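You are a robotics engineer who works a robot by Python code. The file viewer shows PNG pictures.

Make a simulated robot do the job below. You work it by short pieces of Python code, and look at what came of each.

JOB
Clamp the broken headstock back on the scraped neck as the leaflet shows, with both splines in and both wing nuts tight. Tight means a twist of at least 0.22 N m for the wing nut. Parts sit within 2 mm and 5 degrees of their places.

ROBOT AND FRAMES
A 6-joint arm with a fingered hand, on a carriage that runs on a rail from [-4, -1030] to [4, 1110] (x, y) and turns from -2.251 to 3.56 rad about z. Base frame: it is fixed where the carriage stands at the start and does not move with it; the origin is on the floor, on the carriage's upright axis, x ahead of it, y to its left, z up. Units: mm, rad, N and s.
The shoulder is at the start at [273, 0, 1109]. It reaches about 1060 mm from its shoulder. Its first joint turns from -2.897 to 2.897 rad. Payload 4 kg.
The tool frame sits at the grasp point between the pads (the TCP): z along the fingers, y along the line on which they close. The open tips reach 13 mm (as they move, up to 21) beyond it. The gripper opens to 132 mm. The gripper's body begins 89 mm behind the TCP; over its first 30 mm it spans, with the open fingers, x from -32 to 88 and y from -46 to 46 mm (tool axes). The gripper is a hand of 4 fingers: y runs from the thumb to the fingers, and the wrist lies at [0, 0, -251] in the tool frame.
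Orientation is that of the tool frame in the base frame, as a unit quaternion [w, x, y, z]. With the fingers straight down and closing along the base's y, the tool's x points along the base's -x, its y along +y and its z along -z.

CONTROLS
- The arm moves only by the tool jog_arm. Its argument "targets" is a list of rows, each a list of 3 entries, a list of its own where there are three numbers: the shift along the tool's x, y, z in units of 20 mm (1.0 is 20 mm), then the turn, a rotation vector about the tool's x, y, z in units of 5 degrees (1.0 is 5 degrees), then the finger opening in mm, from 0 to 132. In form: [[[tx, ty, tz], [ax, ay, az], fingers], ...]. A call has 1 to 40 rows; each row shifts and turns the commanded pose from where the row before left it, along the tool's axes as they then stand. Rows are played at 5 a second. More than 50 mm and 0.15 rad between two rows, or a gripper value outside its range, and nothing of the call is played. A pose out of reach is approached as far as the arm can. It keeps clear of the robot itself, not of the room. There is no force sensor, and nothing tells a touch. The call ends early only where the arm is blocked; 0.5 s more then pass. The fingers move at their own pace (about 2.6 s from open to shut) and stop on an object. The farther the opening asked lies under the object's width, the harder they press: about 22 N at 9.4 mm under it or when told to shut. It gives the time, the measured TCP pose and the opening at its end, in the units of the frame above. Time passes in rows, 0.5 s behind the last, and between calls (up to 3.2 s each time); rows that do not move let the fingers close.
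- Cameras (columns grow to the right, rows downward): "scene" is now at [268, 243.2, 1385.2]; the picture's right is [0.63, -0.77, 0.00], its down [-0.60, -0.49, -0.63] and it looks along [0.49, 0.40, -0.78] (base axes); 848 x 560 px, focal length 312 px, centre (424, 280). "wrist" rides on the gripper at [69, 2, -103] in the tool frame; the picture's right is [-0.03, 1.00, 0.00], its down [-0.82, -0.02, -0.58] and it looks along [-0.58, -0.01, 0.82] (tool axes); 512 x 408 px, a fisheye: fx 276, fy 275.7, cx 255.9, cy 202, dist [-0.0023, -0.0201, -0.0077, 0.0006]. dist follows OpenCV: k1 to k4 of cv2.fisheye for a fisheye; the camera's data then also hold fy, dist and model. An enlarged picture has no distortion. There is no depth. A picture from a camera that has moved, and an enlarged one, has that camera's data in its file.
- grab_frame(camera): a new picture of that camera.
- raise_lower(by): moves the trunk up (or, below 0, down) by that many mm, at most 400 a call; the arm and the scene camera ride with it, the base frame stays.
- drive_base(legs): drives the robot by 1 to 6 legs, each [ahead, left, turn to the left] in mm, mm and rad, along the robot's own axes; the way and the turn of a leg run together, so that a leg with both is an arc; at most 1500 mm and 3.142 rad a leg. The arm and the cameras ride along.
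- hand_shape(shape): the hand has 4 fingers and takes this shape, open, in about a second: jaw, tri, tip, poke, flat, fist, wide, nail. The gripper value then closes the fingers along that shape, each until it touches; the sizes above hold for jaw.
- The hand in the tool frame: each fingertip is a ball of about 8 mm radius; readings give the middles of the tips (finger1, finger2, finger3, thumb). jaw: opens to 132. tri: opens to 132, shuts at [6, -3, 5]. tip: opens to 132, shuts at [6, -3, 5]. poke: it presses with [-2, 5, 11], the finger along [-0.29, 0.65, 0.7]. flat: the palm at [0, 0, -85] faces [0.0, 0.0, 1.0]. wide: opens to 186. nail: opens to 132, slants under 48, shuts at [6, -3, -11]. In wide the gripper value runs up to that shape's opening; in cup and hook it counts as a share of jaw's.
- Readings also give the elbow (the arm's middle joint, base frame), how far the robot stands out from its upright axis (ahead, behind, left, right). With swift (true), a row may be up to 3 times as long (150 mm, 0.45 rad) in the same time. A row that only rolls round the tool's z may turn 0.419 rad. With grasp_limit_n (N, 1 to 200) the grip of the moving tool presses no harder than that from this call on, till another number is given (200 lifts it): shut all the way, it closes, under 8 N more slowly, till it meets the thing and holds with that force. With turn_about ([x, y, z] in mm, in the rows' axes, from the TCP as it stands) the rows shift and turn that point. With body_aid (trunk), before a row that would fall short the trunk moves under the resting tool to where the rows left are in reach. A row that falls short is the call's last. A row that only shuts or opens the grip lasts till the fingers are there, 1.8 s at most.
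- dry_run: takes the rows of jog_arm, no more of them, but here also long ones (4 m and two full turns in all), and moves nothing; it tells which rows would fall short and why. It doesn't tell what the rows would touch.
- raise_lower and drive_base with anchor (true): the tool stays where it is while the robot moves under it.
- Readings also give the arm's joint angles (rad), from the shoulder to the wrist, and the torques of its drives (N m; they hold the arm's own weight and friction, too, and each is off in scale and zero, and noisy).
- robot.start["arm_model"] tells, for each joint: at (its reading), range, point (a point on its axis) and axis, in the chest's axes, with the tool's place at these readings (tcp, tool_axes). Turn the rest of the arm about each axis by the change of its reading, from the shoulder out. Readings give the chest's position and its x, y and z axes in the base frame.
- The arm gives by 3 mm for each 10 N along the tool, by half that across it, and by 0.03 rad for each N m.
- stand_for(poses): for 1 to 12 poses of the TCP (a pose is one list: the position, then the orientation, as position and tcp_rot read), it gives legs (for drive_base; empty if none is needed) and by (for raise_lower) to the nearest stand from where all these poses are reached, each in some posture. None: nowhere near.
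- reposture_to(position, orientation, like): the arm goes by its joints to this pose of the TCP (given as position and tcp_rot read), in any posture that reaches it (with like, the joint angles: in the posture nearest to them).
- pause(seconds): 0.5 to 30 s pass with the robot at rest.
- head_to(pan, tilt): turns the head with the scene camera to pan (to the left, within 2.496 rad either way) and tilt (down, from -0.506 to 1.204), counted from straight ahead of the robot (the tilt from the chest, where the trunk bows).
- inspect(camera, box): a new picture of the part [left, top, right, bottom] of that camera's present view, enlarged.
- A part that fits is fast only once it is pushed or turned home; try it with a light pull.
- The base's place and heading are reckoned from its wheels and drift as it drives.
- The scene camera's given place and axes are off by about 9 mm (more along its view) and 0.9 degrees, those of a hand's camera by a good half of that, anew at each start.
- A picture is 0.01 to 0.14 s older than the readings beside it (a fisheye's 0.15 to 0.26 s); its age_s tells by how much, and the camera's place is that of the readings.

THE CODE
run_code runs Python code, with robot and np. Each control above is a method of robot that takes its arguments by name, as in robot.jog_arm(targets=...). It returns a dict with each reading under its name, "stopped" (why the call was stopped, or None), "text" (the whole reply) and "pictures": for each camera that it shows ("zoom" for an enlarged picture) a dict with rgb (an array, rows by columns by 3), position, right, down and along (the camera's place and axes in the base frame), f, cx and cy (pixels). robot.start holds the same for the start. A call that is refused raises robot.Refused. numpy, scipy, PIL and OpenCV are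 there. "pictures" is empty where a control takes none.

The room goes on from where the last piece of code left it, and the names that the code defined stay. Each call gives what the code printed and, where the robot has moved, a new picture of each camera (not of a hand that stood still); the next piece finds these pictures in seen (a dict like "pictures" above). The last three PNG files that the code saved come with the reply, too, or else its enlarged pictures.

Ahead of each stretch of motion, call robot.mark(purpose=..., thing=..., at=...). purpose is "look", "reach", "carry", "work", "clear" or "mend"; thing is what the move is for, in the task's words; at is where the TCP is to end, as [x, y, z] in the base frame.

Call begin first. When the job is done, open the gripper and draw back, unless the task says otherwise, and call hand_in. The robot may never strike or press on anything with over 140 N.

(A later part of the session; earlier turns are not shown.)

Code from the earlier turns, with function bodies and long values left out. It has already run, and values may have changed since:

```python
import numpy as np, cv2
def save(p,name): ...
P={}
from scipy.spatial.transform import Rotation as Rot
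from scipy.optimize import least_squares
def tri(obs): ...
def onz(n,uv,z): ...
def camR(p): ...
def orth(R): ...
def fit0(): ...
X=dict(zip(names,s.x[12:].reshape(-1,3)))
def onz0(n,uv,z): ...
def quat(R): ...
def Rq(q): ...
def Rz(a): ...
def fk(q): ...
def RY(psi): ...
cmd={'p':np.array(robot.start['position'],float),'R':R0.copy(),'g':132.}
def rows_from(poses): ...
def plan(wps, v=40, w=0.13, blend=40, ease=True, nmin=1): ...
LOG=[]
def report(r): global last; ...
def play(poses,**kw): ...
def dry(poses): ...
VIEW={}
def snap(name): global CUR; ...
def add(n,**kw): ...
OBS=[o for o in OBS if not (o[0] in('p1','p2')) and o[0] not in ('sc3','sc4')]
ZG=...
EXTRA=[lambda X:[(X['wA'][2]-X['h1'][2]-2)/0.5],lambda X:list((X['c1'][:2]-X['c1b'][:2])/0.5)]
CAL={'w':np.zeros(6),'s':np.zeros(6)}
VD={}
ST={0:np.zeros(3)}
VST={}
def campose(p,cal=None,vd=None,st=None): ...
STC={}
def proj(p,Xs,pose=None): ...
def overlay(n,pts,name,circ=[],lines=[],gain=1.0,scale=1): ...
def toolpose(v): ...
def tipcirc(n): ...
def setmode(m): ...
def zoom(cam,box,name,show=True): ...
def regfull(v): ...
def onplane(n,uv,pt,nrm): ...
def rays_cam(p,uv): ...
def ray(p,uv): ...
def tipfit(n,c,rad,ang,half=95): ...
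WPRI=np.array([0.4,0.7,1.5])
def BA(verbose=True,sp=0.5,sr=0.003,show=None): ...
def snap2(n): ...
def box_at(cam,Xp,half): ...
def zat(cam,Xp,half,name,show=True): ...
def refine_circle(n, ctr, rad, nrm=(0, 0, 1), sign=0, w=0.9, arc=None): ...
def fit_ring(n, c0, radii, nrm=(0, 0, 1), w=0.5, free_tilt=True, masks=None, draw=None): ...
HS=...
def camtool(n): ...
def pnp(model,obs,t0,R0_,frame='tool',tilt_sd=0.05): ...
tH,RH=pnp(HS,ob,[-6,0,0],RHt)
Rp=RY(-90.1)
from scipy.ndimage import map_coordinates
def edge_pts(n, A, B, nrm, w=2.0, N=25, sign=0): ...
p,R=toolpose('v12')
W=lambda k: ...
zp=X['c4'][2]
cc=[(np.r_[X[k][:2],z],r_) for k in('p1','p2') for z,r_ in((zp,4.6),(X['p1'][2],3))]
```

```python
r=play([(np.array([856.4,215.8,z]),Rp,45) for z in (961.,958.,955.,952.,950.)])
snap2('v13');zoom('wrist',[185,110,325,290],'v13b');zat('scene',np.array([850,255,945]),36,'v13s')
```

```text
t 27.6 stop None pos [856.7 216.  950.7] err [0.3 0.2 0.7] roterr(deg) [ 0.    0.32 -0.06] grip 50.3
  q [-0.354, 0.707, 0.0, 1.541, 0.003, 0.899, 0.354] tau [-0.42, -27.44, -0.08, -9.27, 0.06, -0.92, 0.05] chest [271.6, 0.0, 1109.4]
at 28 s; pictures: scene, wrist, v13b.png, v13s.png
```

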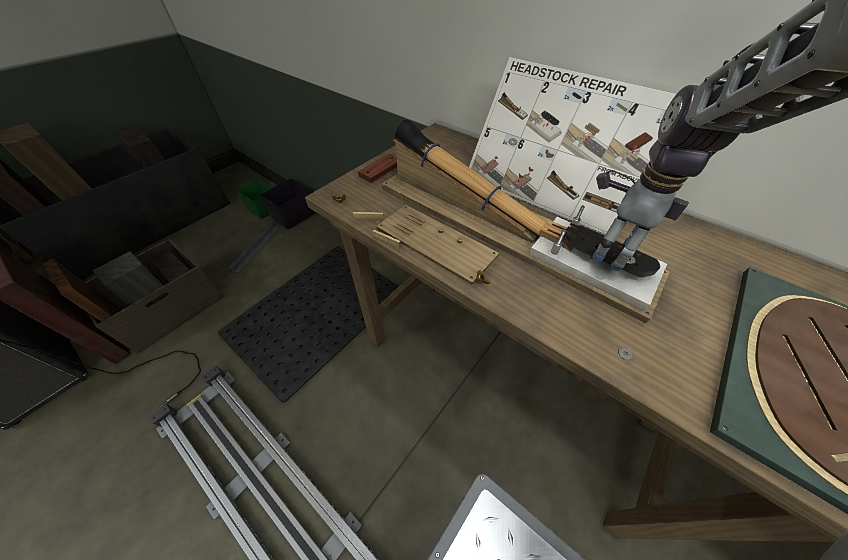

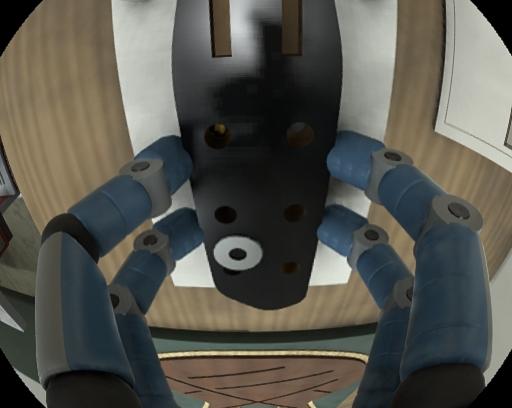

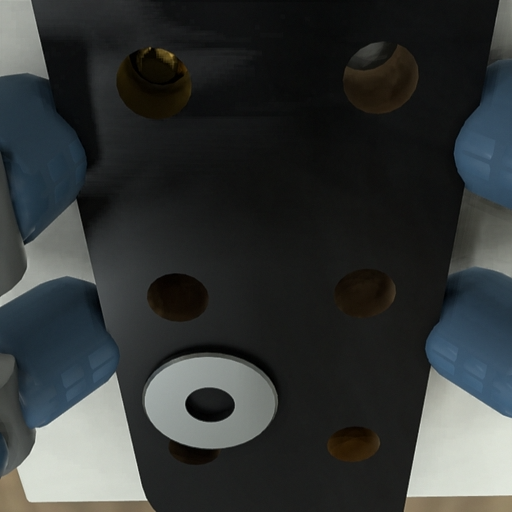

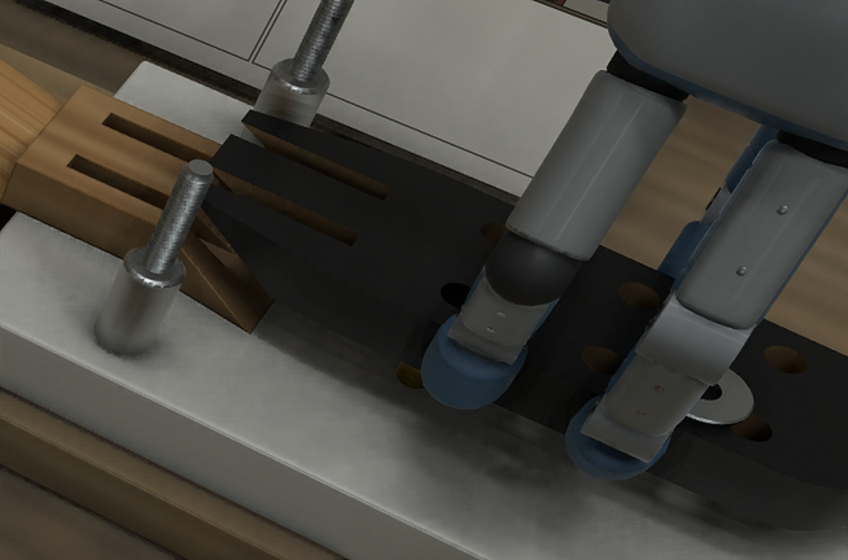

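```python
r=play([(np.array([855.9,215.6,z]),Rp,45) for z in (947.,943.,939.5,937.,935.3)])
snap2('v14');zoom('wrist',[185,110,325,290],'v14b');zat('scene',np.array([850,275,935]),30,'v14s')
```

```text
t 28.9 stop None pos [856.1 214.7 937.1] err [ 0.2 -0.9  1.8] roterr(deg) [ 0.    0.   -0.06] grip 50.3
  q [-0.354, 0.721, 0.0, 1.557, 0.002, 0.867, 0.356] tau [-0.13, -27.33, -0.2, -7.19, -0.13, 0.04, 0.06] chest [271.6, 0.1, 1109.4]
at 29 s; pictures: scene, wrist, v14b.png, v14s.png
```

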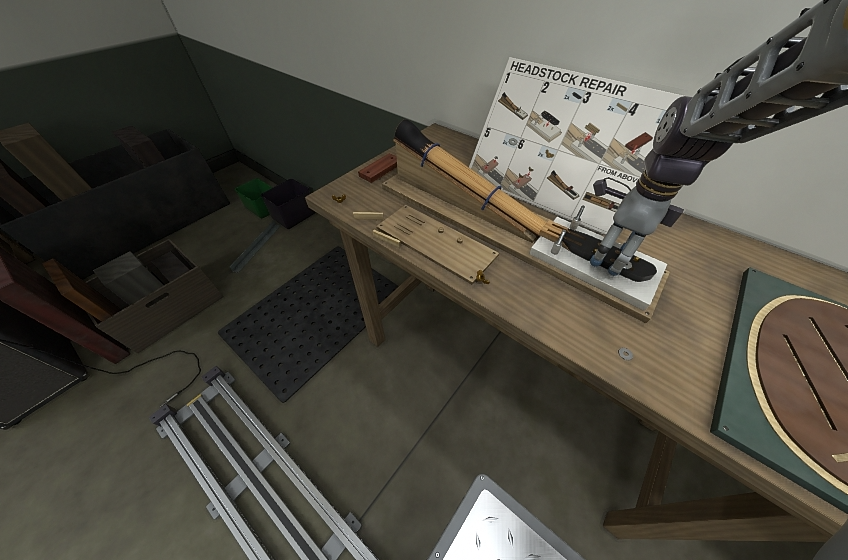

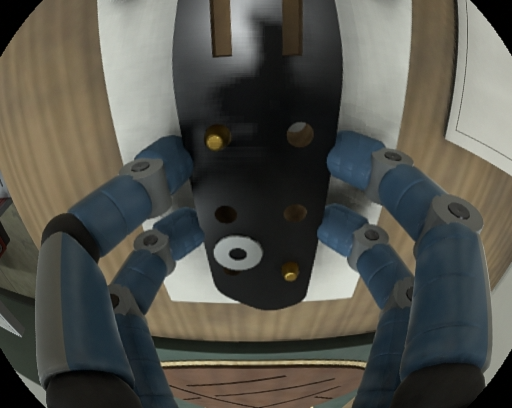

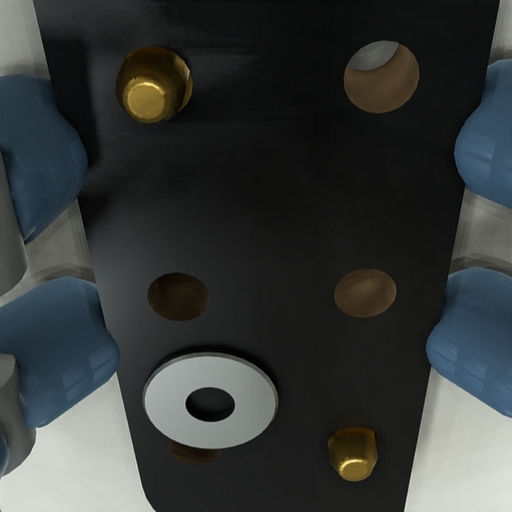

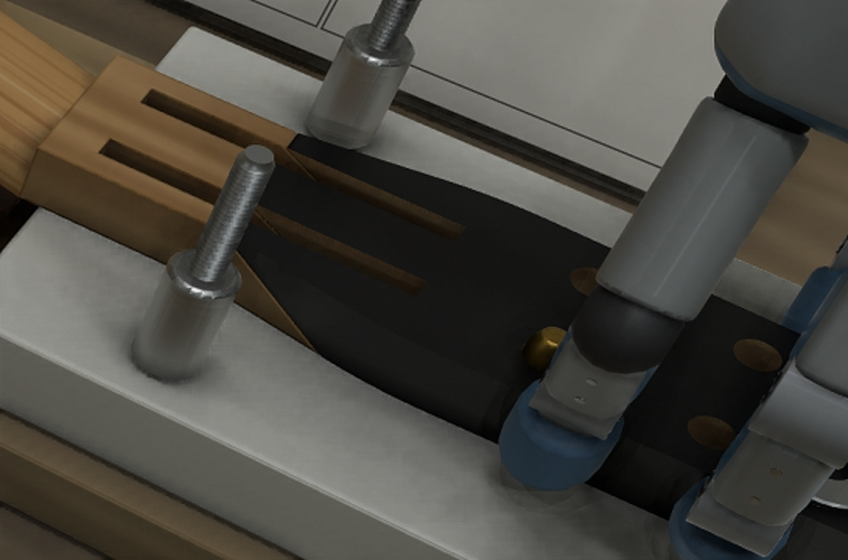

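```python
add('v14b',p1=(146,100),p2=(353,467))
robot.mark(purpose='clear',thing='headstock',at=[840.,305.,1030.])
p0=cmd['p'].copy()
r=play([(p0,Rp,70)]);
r=play(plan([(p0+[0,0,45],Rp,70),([850,260,1022],Rp,70),([840,305,1030],Rp,70)],v=25,blend=30))
snap2('v15');zat('wrist',np.array([856,310,937]),70,'v15a');zat('wrist',np.array([856,215,937]),60,'v15b');zat('scene',np.array([850,275,935]),40,'v15s')
```

```text
t 30.3 stop None pos [856.2 216.  935. ] err [ 0.3  0.4 -0.3] roterr(deg) [ 0.08  0.24 -0.06] grip 69.4
  q [-0.353, 0.723, 0.0, 1.557, 0.003, 0.866, 0.354] tau [-0.12, -28.05, -0.06, -8.02, -0.02, 0.05, -0.01] chest [271.7, 0.1, 1109.4]
t 32.5 stop None pos [ 841.8  304.7 1029. ] err [ 1.8 -0.3 -1. ] roterr(deg) [ 0.    0.16 -0.06] grip 69.4
  q [-0.492, 0.665, 0.0, 1.382, 0.002, 1.096, 0.494] tau [0.12, -27.66, -0.01, -8.87, 0.05, -0.03, -0.03] chest [271.7, 0.1, 1109.3]
at 33 s; pictures: scene, wrist, v15a.png, v15b.png, v15s.png
```

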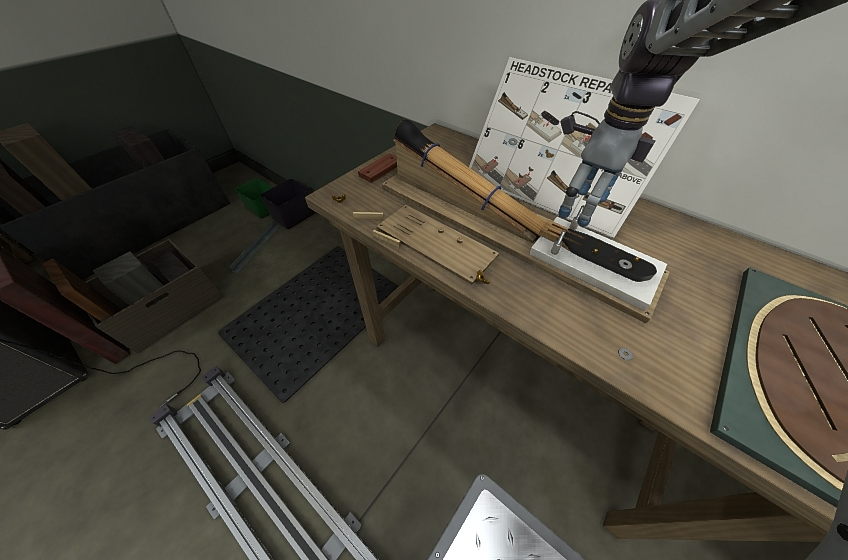

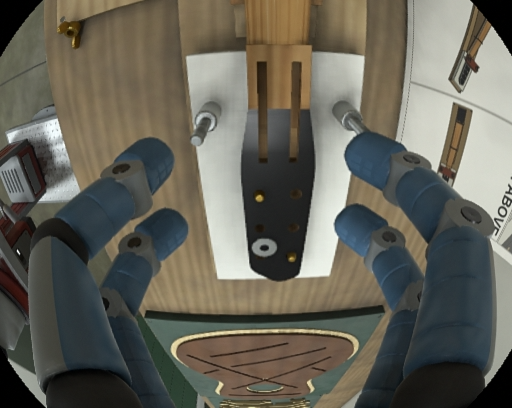

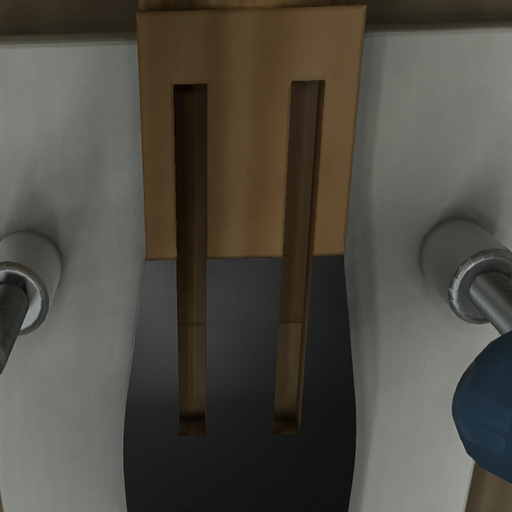

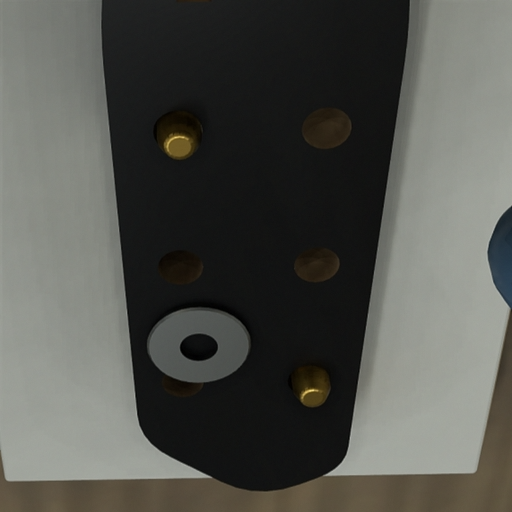

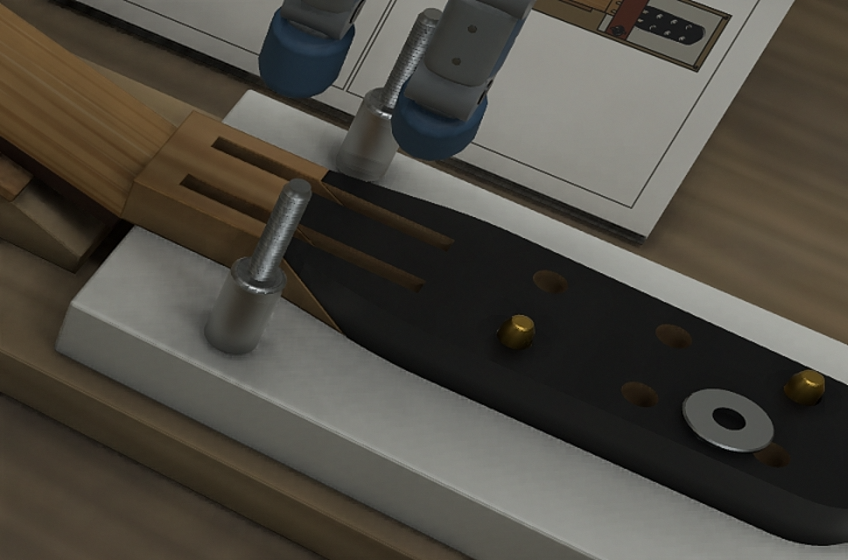

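```python
zoom('wrist',[170,40,250,160],'v15c');zoom('wrist',[235,35,325,115],'v15d');zoom('wrist',[40,0,110,70],'v15n')
zoom('wrist',[240,130,320,210],'v15e',False);zoom('wrist',[320,35,400,145],'v15f',False)
```

```text
at 33 s; pictures: v15c.png, v15d.png, v15n.png
```

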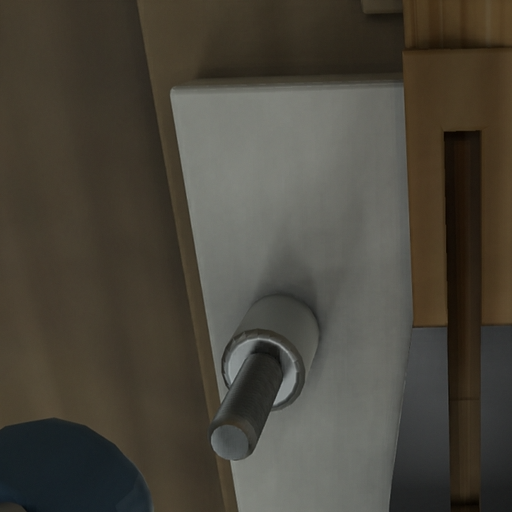

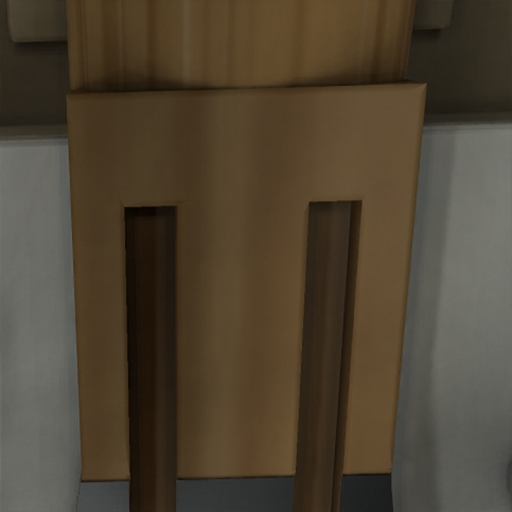

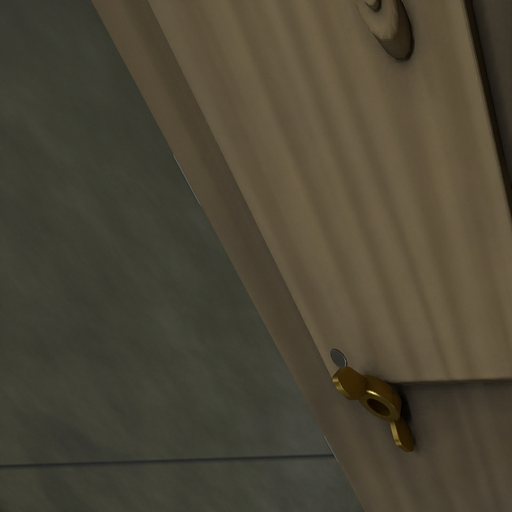

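```python
save(P['v15e'],'o1.png');save(P['v15f'],'o2.png');zoom('scene',[345,205,410,255],'v15sp')
```

```text
at 33 s; pictures: o1.png, o2.png, v15sp.png
```

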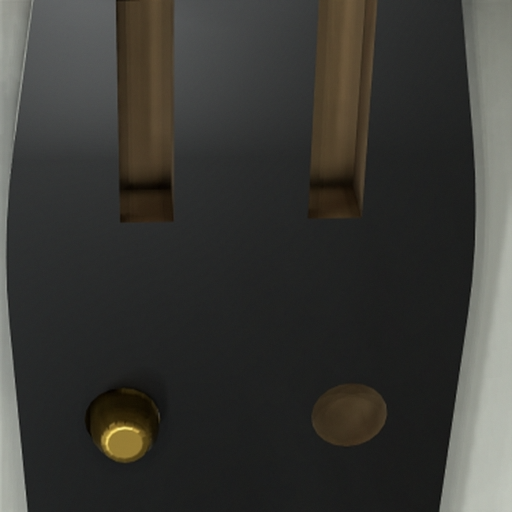

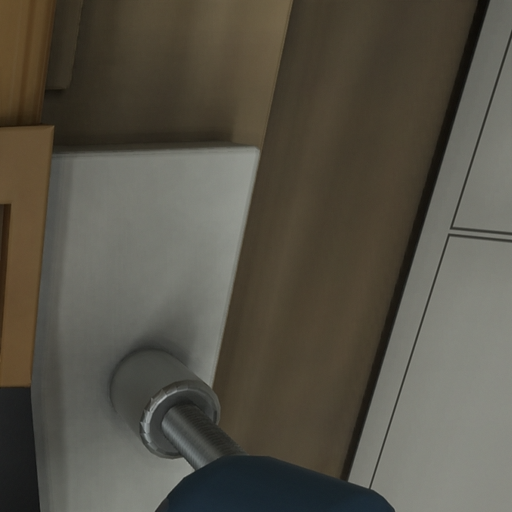

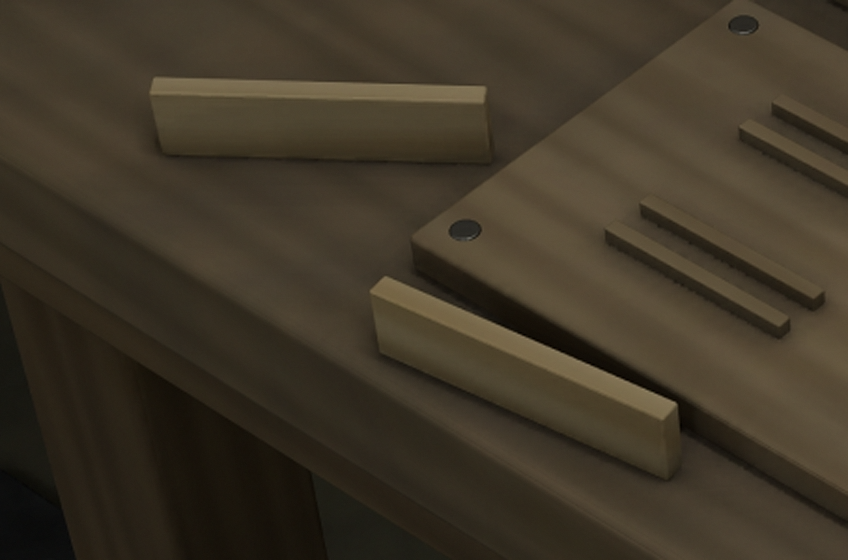

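```python
add('v15d',k1a=(124,207),k1b=(177,206),k2a=(309,202),k2b=(362,200),kb1=(67,94),kb2=(426,84))
add('v15e',m1a=(121,222),m1b=(173,221),m2a=(307,219),m2b=(361,217),p1=(123,442),j2=(349.5,414.5))
add('v15c',sF=(230,442),c1=(171,88));add('v15f',c2=(259,148),lf3=(452,228));add('v15n',sc1=(338,358))
add('v15b',p2=(312,397),wA2=(199,347),j2=(327,128),j3=(181,267),j4=(317,264),c4=(6,481),c3=(477,473))
add('v15s',k1a=(180,185),k1b=(187,175),k2a=(211,148),k2b=(219,137),kb1=(133,181),kb2=(193,111),m1a=(419,291),m1b=(426,281),m2a=(449,248),m2b=(455,239),j2=(550,281),j3=(639,394),j4=(674,335),wA2=(729,418))
add('b3',k1a=(241,283),k1b=(249,271),k2a=(277,240),k2b=(286,228),lf3=(428,172))
add('v0_studs',k1a=(357,207),k1b=(356,221),k2a=(354,256),k2b=(353,268))
add('v2e',k1a=(401,318),k1b=(405,337))
ZG.append(['k1a','k1b','k2a','k2b','kb1','kb2','m1a','m1b','m2a','m2b','j2','j3','j4'])
EXTRA.append(lambda X:[(X['wA2'][2]-X['j2'][2]-2)/0.3,(X['j2'][2]-X['n1'][2]-16)/1])
BA(sp=0.9,show=['p1','p2','sF','sB','k1a','k1b','k2a','k2b','kb1','kb2','m1a','m1b','m2a','m2b','j2','wA2','wB2','sc1','sc2','n1','jb'])
ZB=880.8
for nm,b,t in [('A-left',(162,154),(150,93)),('A-right',(492,163),(486,102)),('B-left',(380,353),(370,292)),('B-right',(669,480),(664,421))]:
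    B=onz('v15sp',b,ZB);o,d=ray(P['v15sp'],t);k=((B-o)[:2]@d[:2])/(d[:2]@d[:2]);print(nm,B,o+k*d)
for uv in [(153,77),(486,86),(386,277),(678,404)]: print(onz('v15sp',uv,ZB+20))
print('board',onz('v15sp',(412,235),ZB+8),onz('v15sp',(464,230),ZB+8),onz('b1',(333,330),ZB+8))
```

```text
cost 63.5 n 531 wrist [-0.07 -0.76 -2.51] [0.26 0.12 0.03] +- [0.36 0.77 1.41] [0.09 0.1  0.15] 
scene [ 8.99 -2.03 -7.77] [0.56 0.25 0.3 ]
  v0 [ 1.08 -0.42  0.12] [ 0.02 -0.06 -0.05]
  v1 [-0.21  0.08 -0.44] [-0.01  0.25  0.39]
  v11 [-0.79 -0.89 -0.31] [-0.03  0.03  0.01]
  v12 [ 0.8  -0.4   1.36] [-0.05 -0.08 -0.09]
  v14 [0.68 1.45 0.57] [-0.06 -0.02 -0.01]
  v15 [-0.01 -0.81  0.89] [-0.04 -0.07  0.01]
  v2 [-0.53 -0.44  0.62] [-0.01  0.02 -0.05]
  v3 [-0.34  0.04 -1.15] [ 0.08  0.02 -0.08]
  v4 [-0.42  0.09 -0.42] [-0.   -0.    0.01]
  v6 [-1.42  0.72 -2.03] [-0.06  0.01 -0.02]
  v8 [ 1.5  -0.03  0.09] [-0.03  0.03  0.07]
  v9 [-0.3   1.09  0.18] [-0.01  0.01 -0.04]
  p1 [841.16 244.75 943.11] [0.55 0.76 1.48]
  p2 [870.74 172.87 943.03] [0.61 0.77 1.49]
  sF [806.4  311.77 981.56] [0.61 0.8  1.48]
  sB [906.14 311.7  981.56] [0.93 0.97 1.49]
  k1a [841.74 349.46 936.93] [0.69 0.89 1.49]
  k1b [848.3  349.51 936.88] [0.69 0.9  1.49]
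  k2a [864.77 349.4  936.93] [0.71 0.92 1.5 ]
  k2b [871.3  349.47 936.88] [0.72 0.93 1.5 ]
  kb1 [835.18 361.57 936.83] [0.71 0.9  1.5 ]
  kb2 [877.99 361.36 936.9 ] [0.75 0.96 1.5 ]
  m1a [841.53 273.41 937.  ] [0.59 0.81 1.5 ]
  m1b [847.85 273.36 936.92] [0.59 0.82 1.49]
  m2a [864.32 273.19 937.06] [0.61 0.85 1.5 ]
  m2b [870.86 273.28 936.98] [0.62 0.86 1.5 ]
  j2 [871.05 244.33 936.93] [0.6  0.83 1.49]
  wA2 [844.68 185.94 938.92] [0.61 0.78 1.5 ]
  wB2 [691.82 112.99 882.53] [0.57 0.63 1.55]
  sc1 [660.76 420.97 891.18] [0.89 0.91 1.54]
  sc2 [752.55 420.86 891.18] [1.05 0.98 1.56]
  n1 [830.07 285.26 920.38] [0.64 0.8  1.49]
  jb [780.86 103.21 881.74] [0.86 0.93 1.74]
big: [('m2a', 'v15s', [-1.8, 3.4])]
A-left [645.48 764.24 880.8 ] [645.72 764.07 898.  ]
A-right [690.21 703.79 880.8 ] [690.49 703.53 898.02]
B-left [629.33 678.9  880.8 ] [629.36 678.87 898.09]
B-right [639.44 604.79 880.8 ] [639.44 604.79 897.61]
[647.88 764.71 900.8 ]
[692.19 704.76 900.8 ]
[632.87 677.15 900.8 ]
[642.58 603.51 900.8 ]
board [655.06 693.24 888.8 ] [663.38 685.56 888.8 ] [653.69 412.93 888.8 ]
at 33 s; pictures: none, as the robot has not moved
```

```python
robot.mark(purpose='reach',thing='first spline',at=[670.,735.,900.])
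RA=RY(-53.5)
r=play(plan([([668,300,985],RA,26)],v=40))
r=robot.drive_base(legs=[[0,430,0]]);print(r['text'][:700])
cmd['p']=cmd['p']+[0,430,0];report(r)
r=robot.head_to(pan=-0.2,tilt=0.78);report(r)
STC[1]=np.array([0,430,0.]);ST[1]=np.zeros(3)
_snap2=snap2
def snap2(n): VST[n]=1;_snap2(n)
snap2('v16')
```

```text
t 34.4 stop None pos [670.4 301.9 984. ] err [ 2.4  1.9 -1. ] roterr(deg) [ 0.05 -0.15  0.27] grip 24.7
  q [-0.651, 0.419, 0.0, 1.96, -0.005, 0.761, 0.016] tau [0.34, -20.2, -0.11, -7.52, 0.08, 0.09, -0.04] chest [271.7, 0.1, 1109.3]
t: 37.0
position: [669.9, 719.0, 985.5]
tcp_rot: [0.001, 0.45, 0.893, 0.0]
grip_width: 25.3
shape: jaw
fingertips: [[18.2, 21.2, 4.8], [-18.2, 19.4, 5.6], [-18.9, -20.9, 5.2], [18.0, -19.7, 5.2]]
joint angles: [-0.651, 0.419, 0.0, 1.958, -0.003, 0.763, 0.016]
joint torques: [0.03, -20.97, -0.25, -7.11, 0.01, -0.04, -0.04]
elbow: [439.4, 542.5, 1480.0]
trunk travel left (down, up): [-425.0, 203.0]
robot x, y, heading: [1.5, 418.0, -0.001]
stands out: [735.0, 300.0, 923.0, 1678.0]
chest position: [274.0, 416.6, 1109.6]
chest axes: [[1.0, 0.0, 0.0], [0.0, 1.0, 0.0], [0.0, 0.0, 1.0]]
head pan, tilt: [0.686, 0.89]
t 37.0 stop None pos [669.9 719.  985.5] err [  1.9 -11.    0.5] roterr(deg) [-0.05 -0.1   0.01] grip 25.3
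  q [-0.651, 0.419, 0.0, 1.958, -0.003, 0.763, 0.016] tau [0.03, -20.97, -0.25, -7.11, 0.01, -0.04, -0.04] chest [274.0, 416.6, 1109.6]
t 38.6 stop None pos [669.9 719.5 985.5] err [  1.9 -10.5   0.5] roterr(deg) [-0.   -0.26  0.01] grip 25.3
  q [-0.651, 0.419, 0.0, 1.958, -0.003, 0.763, 0.016] tau [0.05, -20.66, -0.27, -7.32, -0.03, 0.05, 0.0] chest [272.6, 417.8, 1107.5]
at 39 s; pictures: scene, wrist
```

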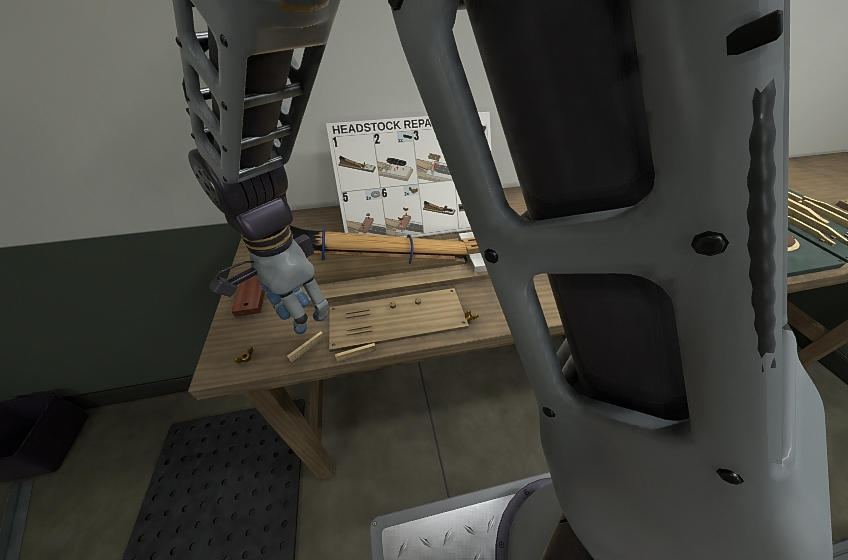

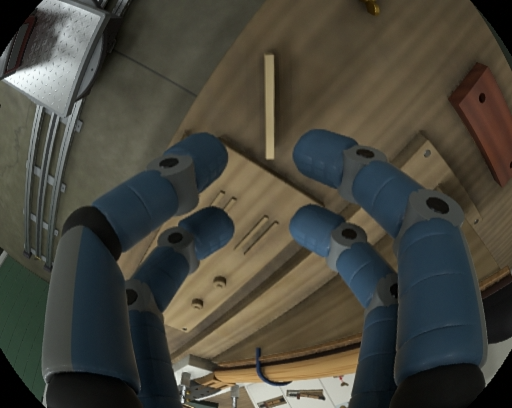

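```python
cmd['p']=np.array([669,718.5,985.3]);STC[1]=np.array([0,418,0.])
zoom('wrist',[205,40,335,170],'v16a');zoom('wrist',[165,180,295,330],'v16b');zoom('scene',[278,315,388,375],'v16s')
```

```text
at 39 s; pictures: v16a.png, v16b.png, v16s.png
```

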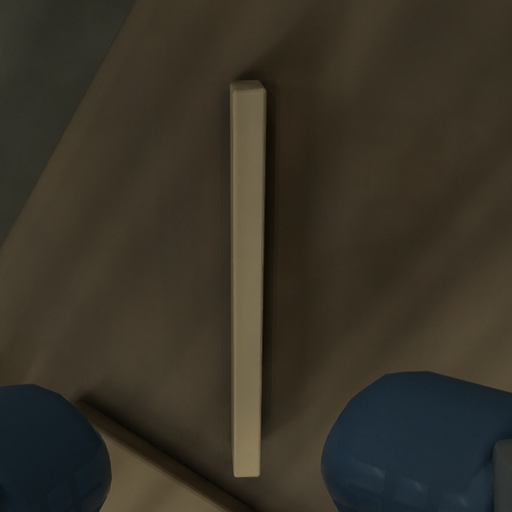

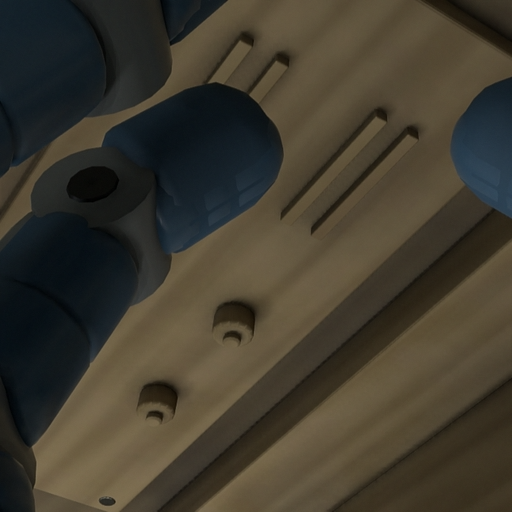

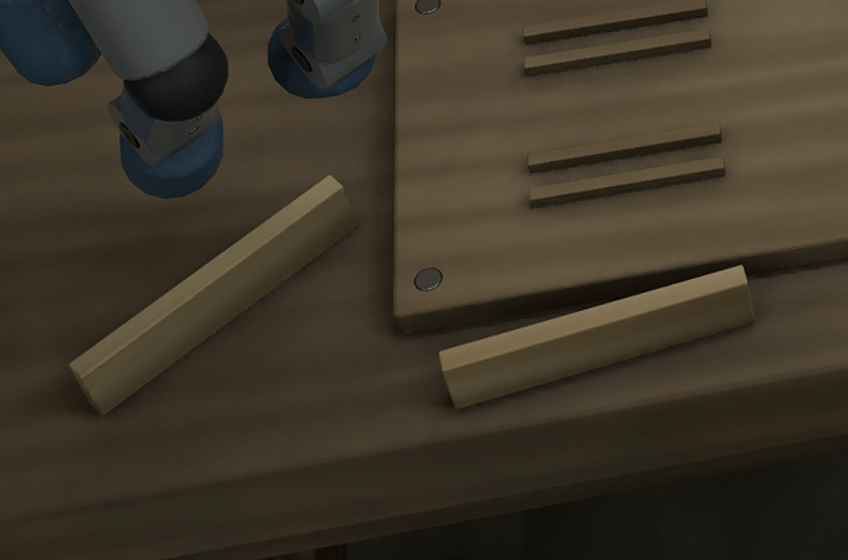

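```python
zoom('scene',[375,278,495,348],'v16s2');zoom('wrist',[400,50,512,200],'v16c');zoom('scene',[220,335,270,375],'v16s3')
```

```text
at 39 s; pictures: v16s2.png, v16c.png, v16s3.png
```

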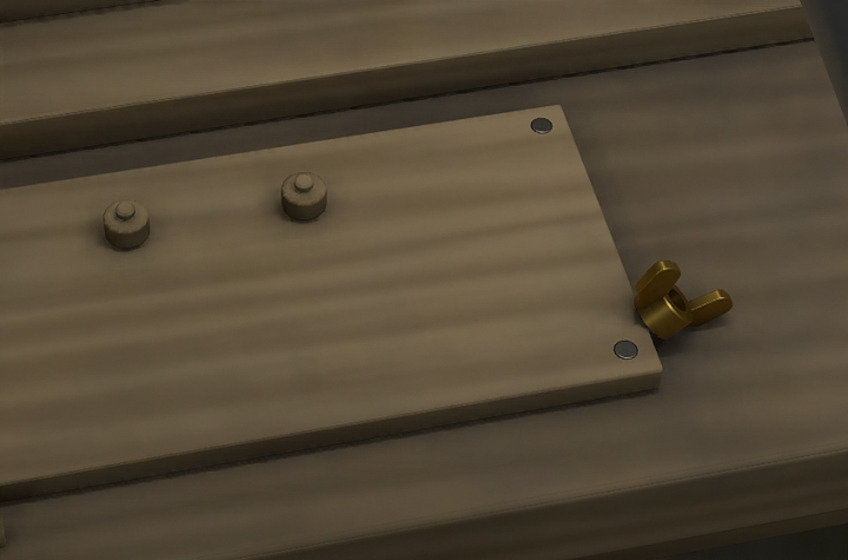

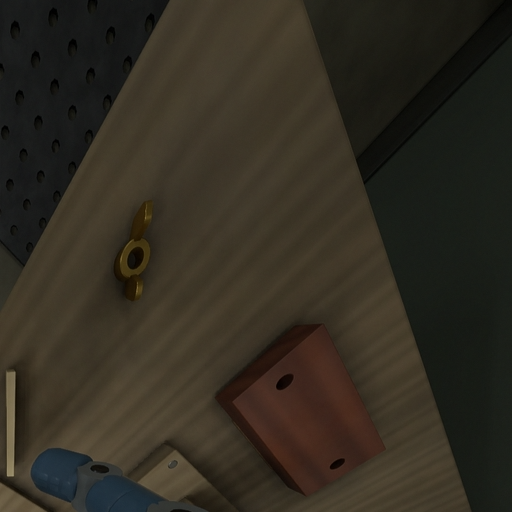

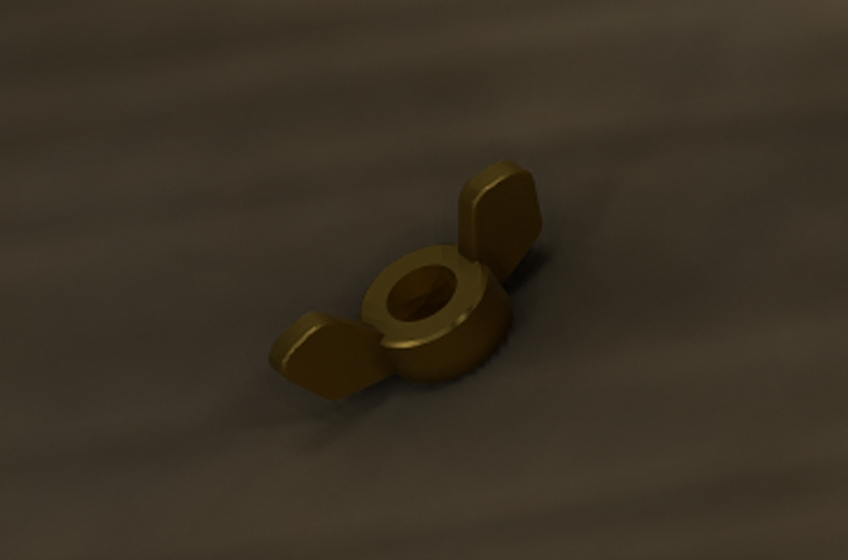

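```python
VIEW['S1']={'p':np.array(VIEW['v16']['scene']['position'],float)}
def vkey(p): return p['view'] if p['cam']=='wrist' else ('S%d'%VST.get(p['view'],0))
def campose(p,cal=None,vd=None,st=None):
    cal=cal or CAL;vd=VD if vd is None else vd;st=st or ST
    c=cal['w' if p['cam']=='wrist' else 's'];R=orth(camR(p));o=np.array(p['position'],float)
    o=o+R@c[:3];R=R@Rot.from_rotvec(c[3:]).as_matrix();v=vkey(p)
    if v in vd:
        D=Rot.from_rotvec(vd[v][3:]).as_matrix();t=VIEW[v]['p'];o=t+vd[v][:3]+D@(o-t);R=D@R
    k=VST.get(p['view'],0)
    if k:
        D=Rot.from_rotvec([0,0,st[k][2]]).as_matrix();c0=STC[k];o=c0+D@(o-c0)+np.r_[st[k][:2],0];R=D@R
    return o,R
from scipy.sparse import lil_matrix
def BA(verbose=True,sp=0.9,sr=0.003,show=None,vshow=3):
    cnt={}
    for k,n,uv in OBS: cnt.setdefault(k,set()).add(vkey(P[n]))
    nm=[k for k in cnt if len(cnt[k])>1];ob=[o for o in OBS if o[0] in nm]
    views=sorted({vkey(P[o[1]]) for o in ob}-{'S0'},key=lambda v:(v[0]=='v',int(v[1:])));sts=[k for k in ST if k]
    pics=sorted({o[1] for o in ob});byp={n:[o for o in ob if o[1]==n] for n in pics};UV={n:np.array([o[2] for o in byp[n]]) for n in pics}
    X0=np.array([X[k] if k in X else tri([(n,uv) for kk,n,uv in ob if kk==k])[0] for k in nm])
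    def unpack(x):
        cal={'w':x[:6],'s':x[6:12]};i=12;vd={v:x[i+6*j:i+6*j+6] for j,v in enumerate(views)};i+=6*len(views)
        st={0:np.zeros(3)};st.update({k:x[i+3*j:i+3*j+3] for j,k in enumerate(sts)});i+=3*len(sts)
        return cal,vd,st,dict(zip(nm,x[i:].reshape(-1,3)))
    def res(x,det=False):
        cal,vd,st,Xx=unpack(x);r=[];D=[]
        for n in pics:
            e=proj(P[n],np.array([Xx[o[0]] for o in byp[n]]),campose(P[n],cal,vd,st))-UV[n]
            r+=list(e.ravel()/1.3)
            if det: D+=[(o[0],n,ee) for o,ee in zip(byp[n],e)]
        r+=list(cal['w'][:3]/WPRI)+list(cal['w'][3:]/0.008)+list(cal['s'][:3]/[5,5,12])+list(cal['s'][3:]/0.011)
        for v in views: r+=list(vd[v][:3]/(sp if v[0]=='v' else 2.5))+list(vd[v][3:]/sr)
        for k in sts: r+=list(st[k]/[5,10,0.01])
        for g in ZG:
            g=[a for a in g if a in Xx]
            for a in g[1:]: r.append((Xx[a][2]-Xx[g[0]][2])/0.2)
        for f in EXTRA: r+=f(Xx)
        return D if det else np.array(r)
    x=np.r_[CAL['w'],CAL['s'],np.concatenate([VD.get(v,np.zeros(6)) for v in views]),np.concatenate([ST[k] for k in sts]) if sts else [],X0.ravel()]
    s=least_squares(res,x,loss='soft_l1',f_scale=2,x_scale='jac',max_nfev=12,ftol=1e-4);cal,vd,st,Xx=unpack(s.x)
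    CAL.update(cal);VD.update(vd);ST.update(st);X.update(Xx)
    cov=np.linalg.pinv(s.jac.T@s.jac);sd=np.sqrt(np.diag(cov));SD=unpack(sd)
    print('cost',round(s.cost,1),'n',len(s.fun),'wrist',cal['w'][:3],np.degrees(cal['w'][3:]),'+-',SD[0]['w'][:3],np.degrees(SD[0]['w'][3:]))
    if verbose:
        for v in views[-vshow:]+[v for v in views if v[0]=='S']: print(' ',v,vd[v][:3],np.degrees(vd[v][3:]))
        for k in (show or []): print(' ',k,Xx[k],SD[3][k])
    for k in sts: print(' st',k,st[k][:2],np.degrees(st[k][2]))
    print('big:',[(k,n,np.round(e,1).tolist()) for k,n,e in res(s.x,True) if np.linalg.norm(e)>3])
add('v16s2',sc1=(625,349),sc2=(541,125),pg1=(304,182),pg2=(125,208))
add('v16s',sc4=(427,279),sc3=(427,5),Aa=(74,367),Ab=(337,180),Ba=(441,360),Bb=(745,272))
add('v15sp',sc4=(464,230),sc3=(743,25),Aa=(151,85),Ab=(486,94),Ba=(378,284),Bb=(671,412))
add('v16b',sc2=(107,501),pg1=(154,421),pg2=(231,341))
add('v16a',Aa=(247.5,90),Ab=(246.5,477))
add('v16c',nutL=(135,258),bh1=(285,382),bh2=(338,464),js2=(173,464));add('a1',bh1=(415,150),bh2=(526,84),js2=(499,201));add('v16s3',nutL=(421,293))
ZG[5]+=['sc3','sc4'];ZG+=[['Aa','Ab','Ba','Bb'],['bh1','bh2'],['js','js2']]
import time;t_=time.time()
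BA(show=['Aa','Ab','Ba','Bb','sc1','sc2','sc3','sc4','nutL','bh1','bh2','js2','jb']);print(time.time()-t_)
print(np.linalg.norm(X['Aa']-X['Ab']),np.linalg.norm(X['Ba']-X['Bb']))
zs=X['Aa'][2]
for uv in [(231,120),(264,120),(233,440),(260,440)]: print(onz('v16a',uv,zs))
zb=X['sc1'][2]-0.5
for n,uv in [('v16s',(400,317)),('v16s',(847,238)),('v16s2',(661,372)),('v16s2',(0,483))]: print('board',onz(n,uv,zb))
for n,uv in [('v16s',(400,334)),('v16s',(847,256)),('v16s',(0,520)),('v16s',(847,365))]: print('bench',onz(n,uv,zb-10))
```

```text
cost 269.9 n 611 wrist [-0.08 -0.75 -2.54] [0.26 0.11 0.03] +- [0.36 0.76 1.4 ] [0.09 0.1  0.14]
  v14 [0.68 1.45 0.56] [-0.06 -0.02 -0.01]
  v15 [ 0.01 -0.81  0.93] [-0.03 -0.06  0.02]
  v16 [-0.54 -0.65  2.52] [-0.4   0.02 -0.1 ]
  S1 [0.4  0.09 0.6 ] [ 0.01 -0.04  0.01]
  Aa [646.01 763.45 900.03] [1.64 1.69 1.62]
  Ab [690.5  703.11 900.07] [1.52 1.52 1.62]
  Ba [630.73 677.52 899.99] [1.45 1.48 1.62]
  Bb [640.57 603.65 899.98] [1.29 1.29 1.62]
  sc1 [660.39 420.65 891.84] [0.83 0.86 1.53]
  sc2 [751.78 420.21 892.06] [0.96 0.93 1.55]
  sc3 [752.87 682.31 891.83] [1.5  1.47 1.54]
  sc4 [660.86 682.51 891.84] [1.44 1.46 1.54]
  nutL [668.36 843.49 895.52] [2.04 2.02 2.17]
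  bh1 [797.67 863.58 901.23] [2.51 2.37 2.31]
  bh2 [897.9  863.71 901.23] [2.95 2.59 2.31]
  js2 [792.34 788.36 898.78] [1.97 1.87 1.62]
  jb [780.86 103.2  881.77] [0.85 0.92 1.73]
 st 1 [-0.09 -0.24] -0.01910246798460122
big: [('pg1', 'b6', [-12.4, -9.5]), ('pg2', 'b6', [-14.5, -12.1]), ('m2a', 'v15s', [-1.8, 3.4]), ('sc2', 'v16b', [3.3, -8.4]), ('pg1', 'v16b', [-24.4, 8.9]), ('pg2', 'v16b', [-20.7, 9.4]), ('pg2', 'v16s2', [-5.3, -0.9]), ('nutL', 'v16s3', [0.4, -6.1]), ('pg1', 'w2', [5.9, 0.8]), ('pg2', 'w2', [7.6, 1.5]), ('nutL', 'w2', [3.8, 2.8])]
13.757786989212036
74.96751997002647 74.52133453854735
[646.01 757.89 900.03]
[650.87 761.29 900.03]
[682.87 708.2  900.03]
[687.74 711.6  900.03]
board [651.14 688.93 891.34]
board [651.58 577.55 891.34]
board [650.47 412.35 891.34]
board [651.72 602.8  891.34]
bench [653.17 691.01 881.34]
bench [653.16 578.17 881.34]
bench [620.63 783.18 881.34]
bench [621.03 582.21 881.34]
at 39 s; pictures: none, as the robot has not moved
```

```python
for k in ('pg1','pg2','nutL','sc2'):
    Y,e=tri([(n,uv) for kk,n,uv in OBS if kk==k]);print(k,Y,np.round(e,1));X[k]=Y
BA(show=['Aa','Ab','Ba','Bb','sc1','sc2','sc3','sc4','nutL','bh1','bh2','js2','jb','pg1'])
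zs=X['Aa'][2]
for uv in [(231,120),(264,120),(233,440),(260,440)]: print(onz('v16a',uv,zs))
```

```text
pg1 [732.64 500.28 904.36] [0.6 2.2 0.8 2.1]
pg2 [733.19 554.99 903.68] [0.6 2.5 1.2 1.4]
nutL [670.17 845.98 890.29] [1.8 3.  0.6 0.9]
sc2 [750.43 420.07 894.51] [0.9 0.3 0.7 1.5]
cost 73.1 n 611 wrist [-0.09 -0.73 -2.54] [0.26 0.11 0.02] +- [0.36 0.75 1.39] [0.09 0.1  0.14]
  v14 [0.66 1.48 0.57] [-0.06 -0.02 -0.01]
  v15 [ 0.01 -0.81  0.94] [-0.03 -0.05  0.03]
  v16 [-0.06 -0.46  0.22] [-0.05  0.03 -0.05]
  S1 [0.41 0.26 0.37] [ 0.04 -0.03  0.05]
  Aa [646.26 763.86 899.69] [1.62 1.66 1.57]
  Ab [690.66 703.76 899.63] [1.5  1.5  1.56]
  Ba [630.75 677.8  899.67] [1.44 1.46 1.57]
  Bb [640.63 603.91 899.66] [1.28 1.27 1.57]
  sc1 [660.42 420.75 891.64] [0.83 0.86 1.51]
  sc2 [752.2  420.65 891.66] [0.94 0.91 1.52]
  sc3 [752.83 682.57 891.65] [1.48 1.45 1.52]
  sc4 [660.8  682.75 891.65] [1.43 1.44 1.52]
  nutL [670.35 845.98 891.22] [1.95 1.95 1.94]
  bh1 [796.37 862.76 902.11] [2.33 2.2  2.14]
  bh2 [896.2  862.81 902.11] [2.71 2.36 2.14]
  js2 [791.73 788.27 898.98] [1.92 1.82 1.61]
  jb [780.83 103.22 881.87] [0.85 0.92 1.71]
  pg1 [734.22 501.46 902.61] [1.12 1.07 1.55]
 st 1 [ 0.06 -0.37] -0.02822353138556833
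big: [('m2a', 'v15s', [-1.8, 3.4]), ('nutL', 'w2', [2.1, 2.4])]
[646.49 758.44 899.69]
[651.3  761.81 899.69]
[682.96 709.35 899.69]
[687.78 712.72 899.69]
at 39 s; pictures: none, as the robot has not moved
```

```python
p,R=toolpose('v16');print(p,np.degrees(Rot.from_matrix(R@cmd['R'].T).as_rotvec()))
cmd['p']=p.copy()
cA=(X['Aa']+X['Ab'])/2;dA=X['Aa']-X['Ab'];psiA=-90+np.degrees(np.arctan2(-dA[0],dA[1]));print(cA,psiA)
RA=RY(psiA);gp=cA+[0,0,1.5]
robot.mark(purpose='reach',thing='first spline',at=[float(v) for v in gp])
r=play(plan([(gp+[0,0,35],RA,20),(gp,RA,20)],v=18,blend=20));print(r['fingertips'])
snap2('v17');zoom('wrist',[200,40,320,300],'v17a');zat('scene',cA,30,'v17s')
```

```text
[670.05 718.33 985.72] [-0.05 -0.23 -0.07]
[668.46 733.81 899.66] -53.536561533879315
t 40.5 stop None pos [668.2 734.7 900.4] err [-0.26  0.89 -0.76] roterr(deg) [-0.   -0.26  0.05] grip 19.6
  q [-0.677, 0.579, 0.0, 1.976, -0.003, 0.586, 0.044] tau [0.1, -23.47, -0.07, -5.78, -0.02, -0.05, -0.01] chest [272.6, 417.8, 1107.5]
[[18.7, 18.2, 4.9], [-17.8, 17.8, 5.0], [-17.7, -18.9, 5.3], [18.5, -17.4, 5.0]]
at 40 s; pictures: scene, wrist, v17a.png, v17s.png
```

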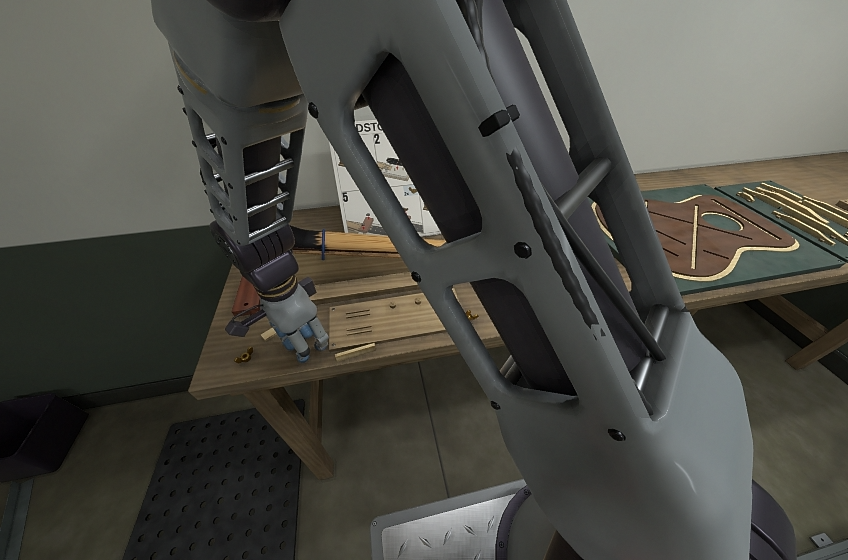

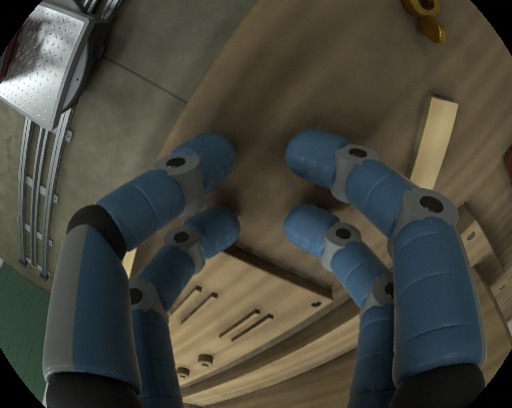

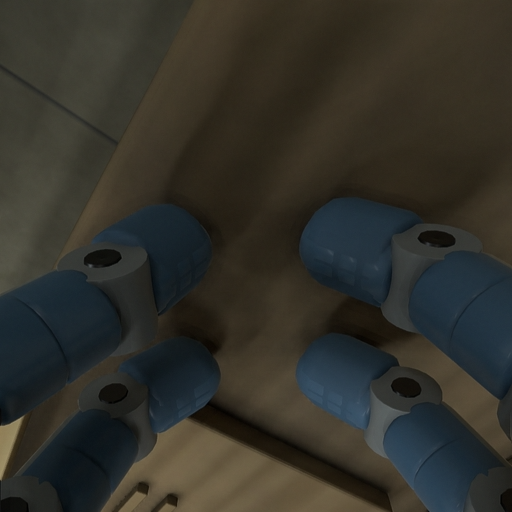

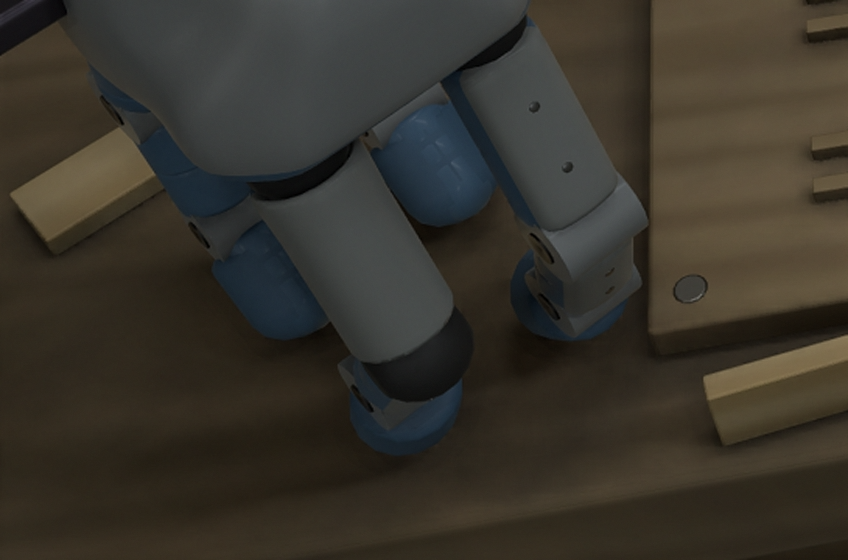

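```python
zoom('wrist',[385,70,485,200],'v17b');zoom('wrist',[285,270,345,330],'v17c');zoom('scene',[225,300,305,370],'v17s2')
print(rows_from([(gp,RA,20)]))
p,R=toolpose('v17');print(p, proj(P['v17c'],X['sc3']),proj(P['v17s'],X['sc4']))
for uv in [(10,195),(53,253)]: print(onz('v17s',uv,884))
print(LOG[-1]['text'])
```

```text
[[[0.0, 0.0, 0.0], [0.0, 0.0, 0.0], 20.0]]
[668.42 734.   900.4 ] [[263.97 261.14]] [[688.57 287.59]]
[720.93 827.93 884.  ]
[703.22 816.55 884.  ]
t: 40.5
position: [668.2, 734.7, 900.4]
tcp_rot: [0.002, 0.45, 0.893, 0.001]
grip_width: 19.6
shape: jaw
fingertips: [[18.7, 18.2, 4.9], [-17.8, 17.8, 5.0], [-17.7, -18.9, 5.3], [18.5, -17.4, 5.0]]
joint angles: [-0.677, 0.579, 0.0, 1.976, -0.003, 0.586, 0.044]
joint torques: [0.1, -23.47, -0.07, -5.78, -0.02, -0.05, -0.01]
elbow: [479.6, 583.0, 1444.3]
joints allow a turn about the tool's z of: [2.967, -2.967]
trunk travel left (down, up): [-425.0, 203.0]
robot x, y, heading: [-1.1, 419.7, -0.001]
stands out: [732.0, 300.0, 922.0, 1679.0]
chest position: [272.6, 417.8, 1107.5]
chest axes: [[1.0, 0.0001, 0.0], [-0.0001, 1.0, 0.0], [0.0, 0.0, 1.0]]
head pan, tilt: [-0.201, 0.782]
at 40 s; pictures: v17b.png, v17c.png, v17s2.png
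```

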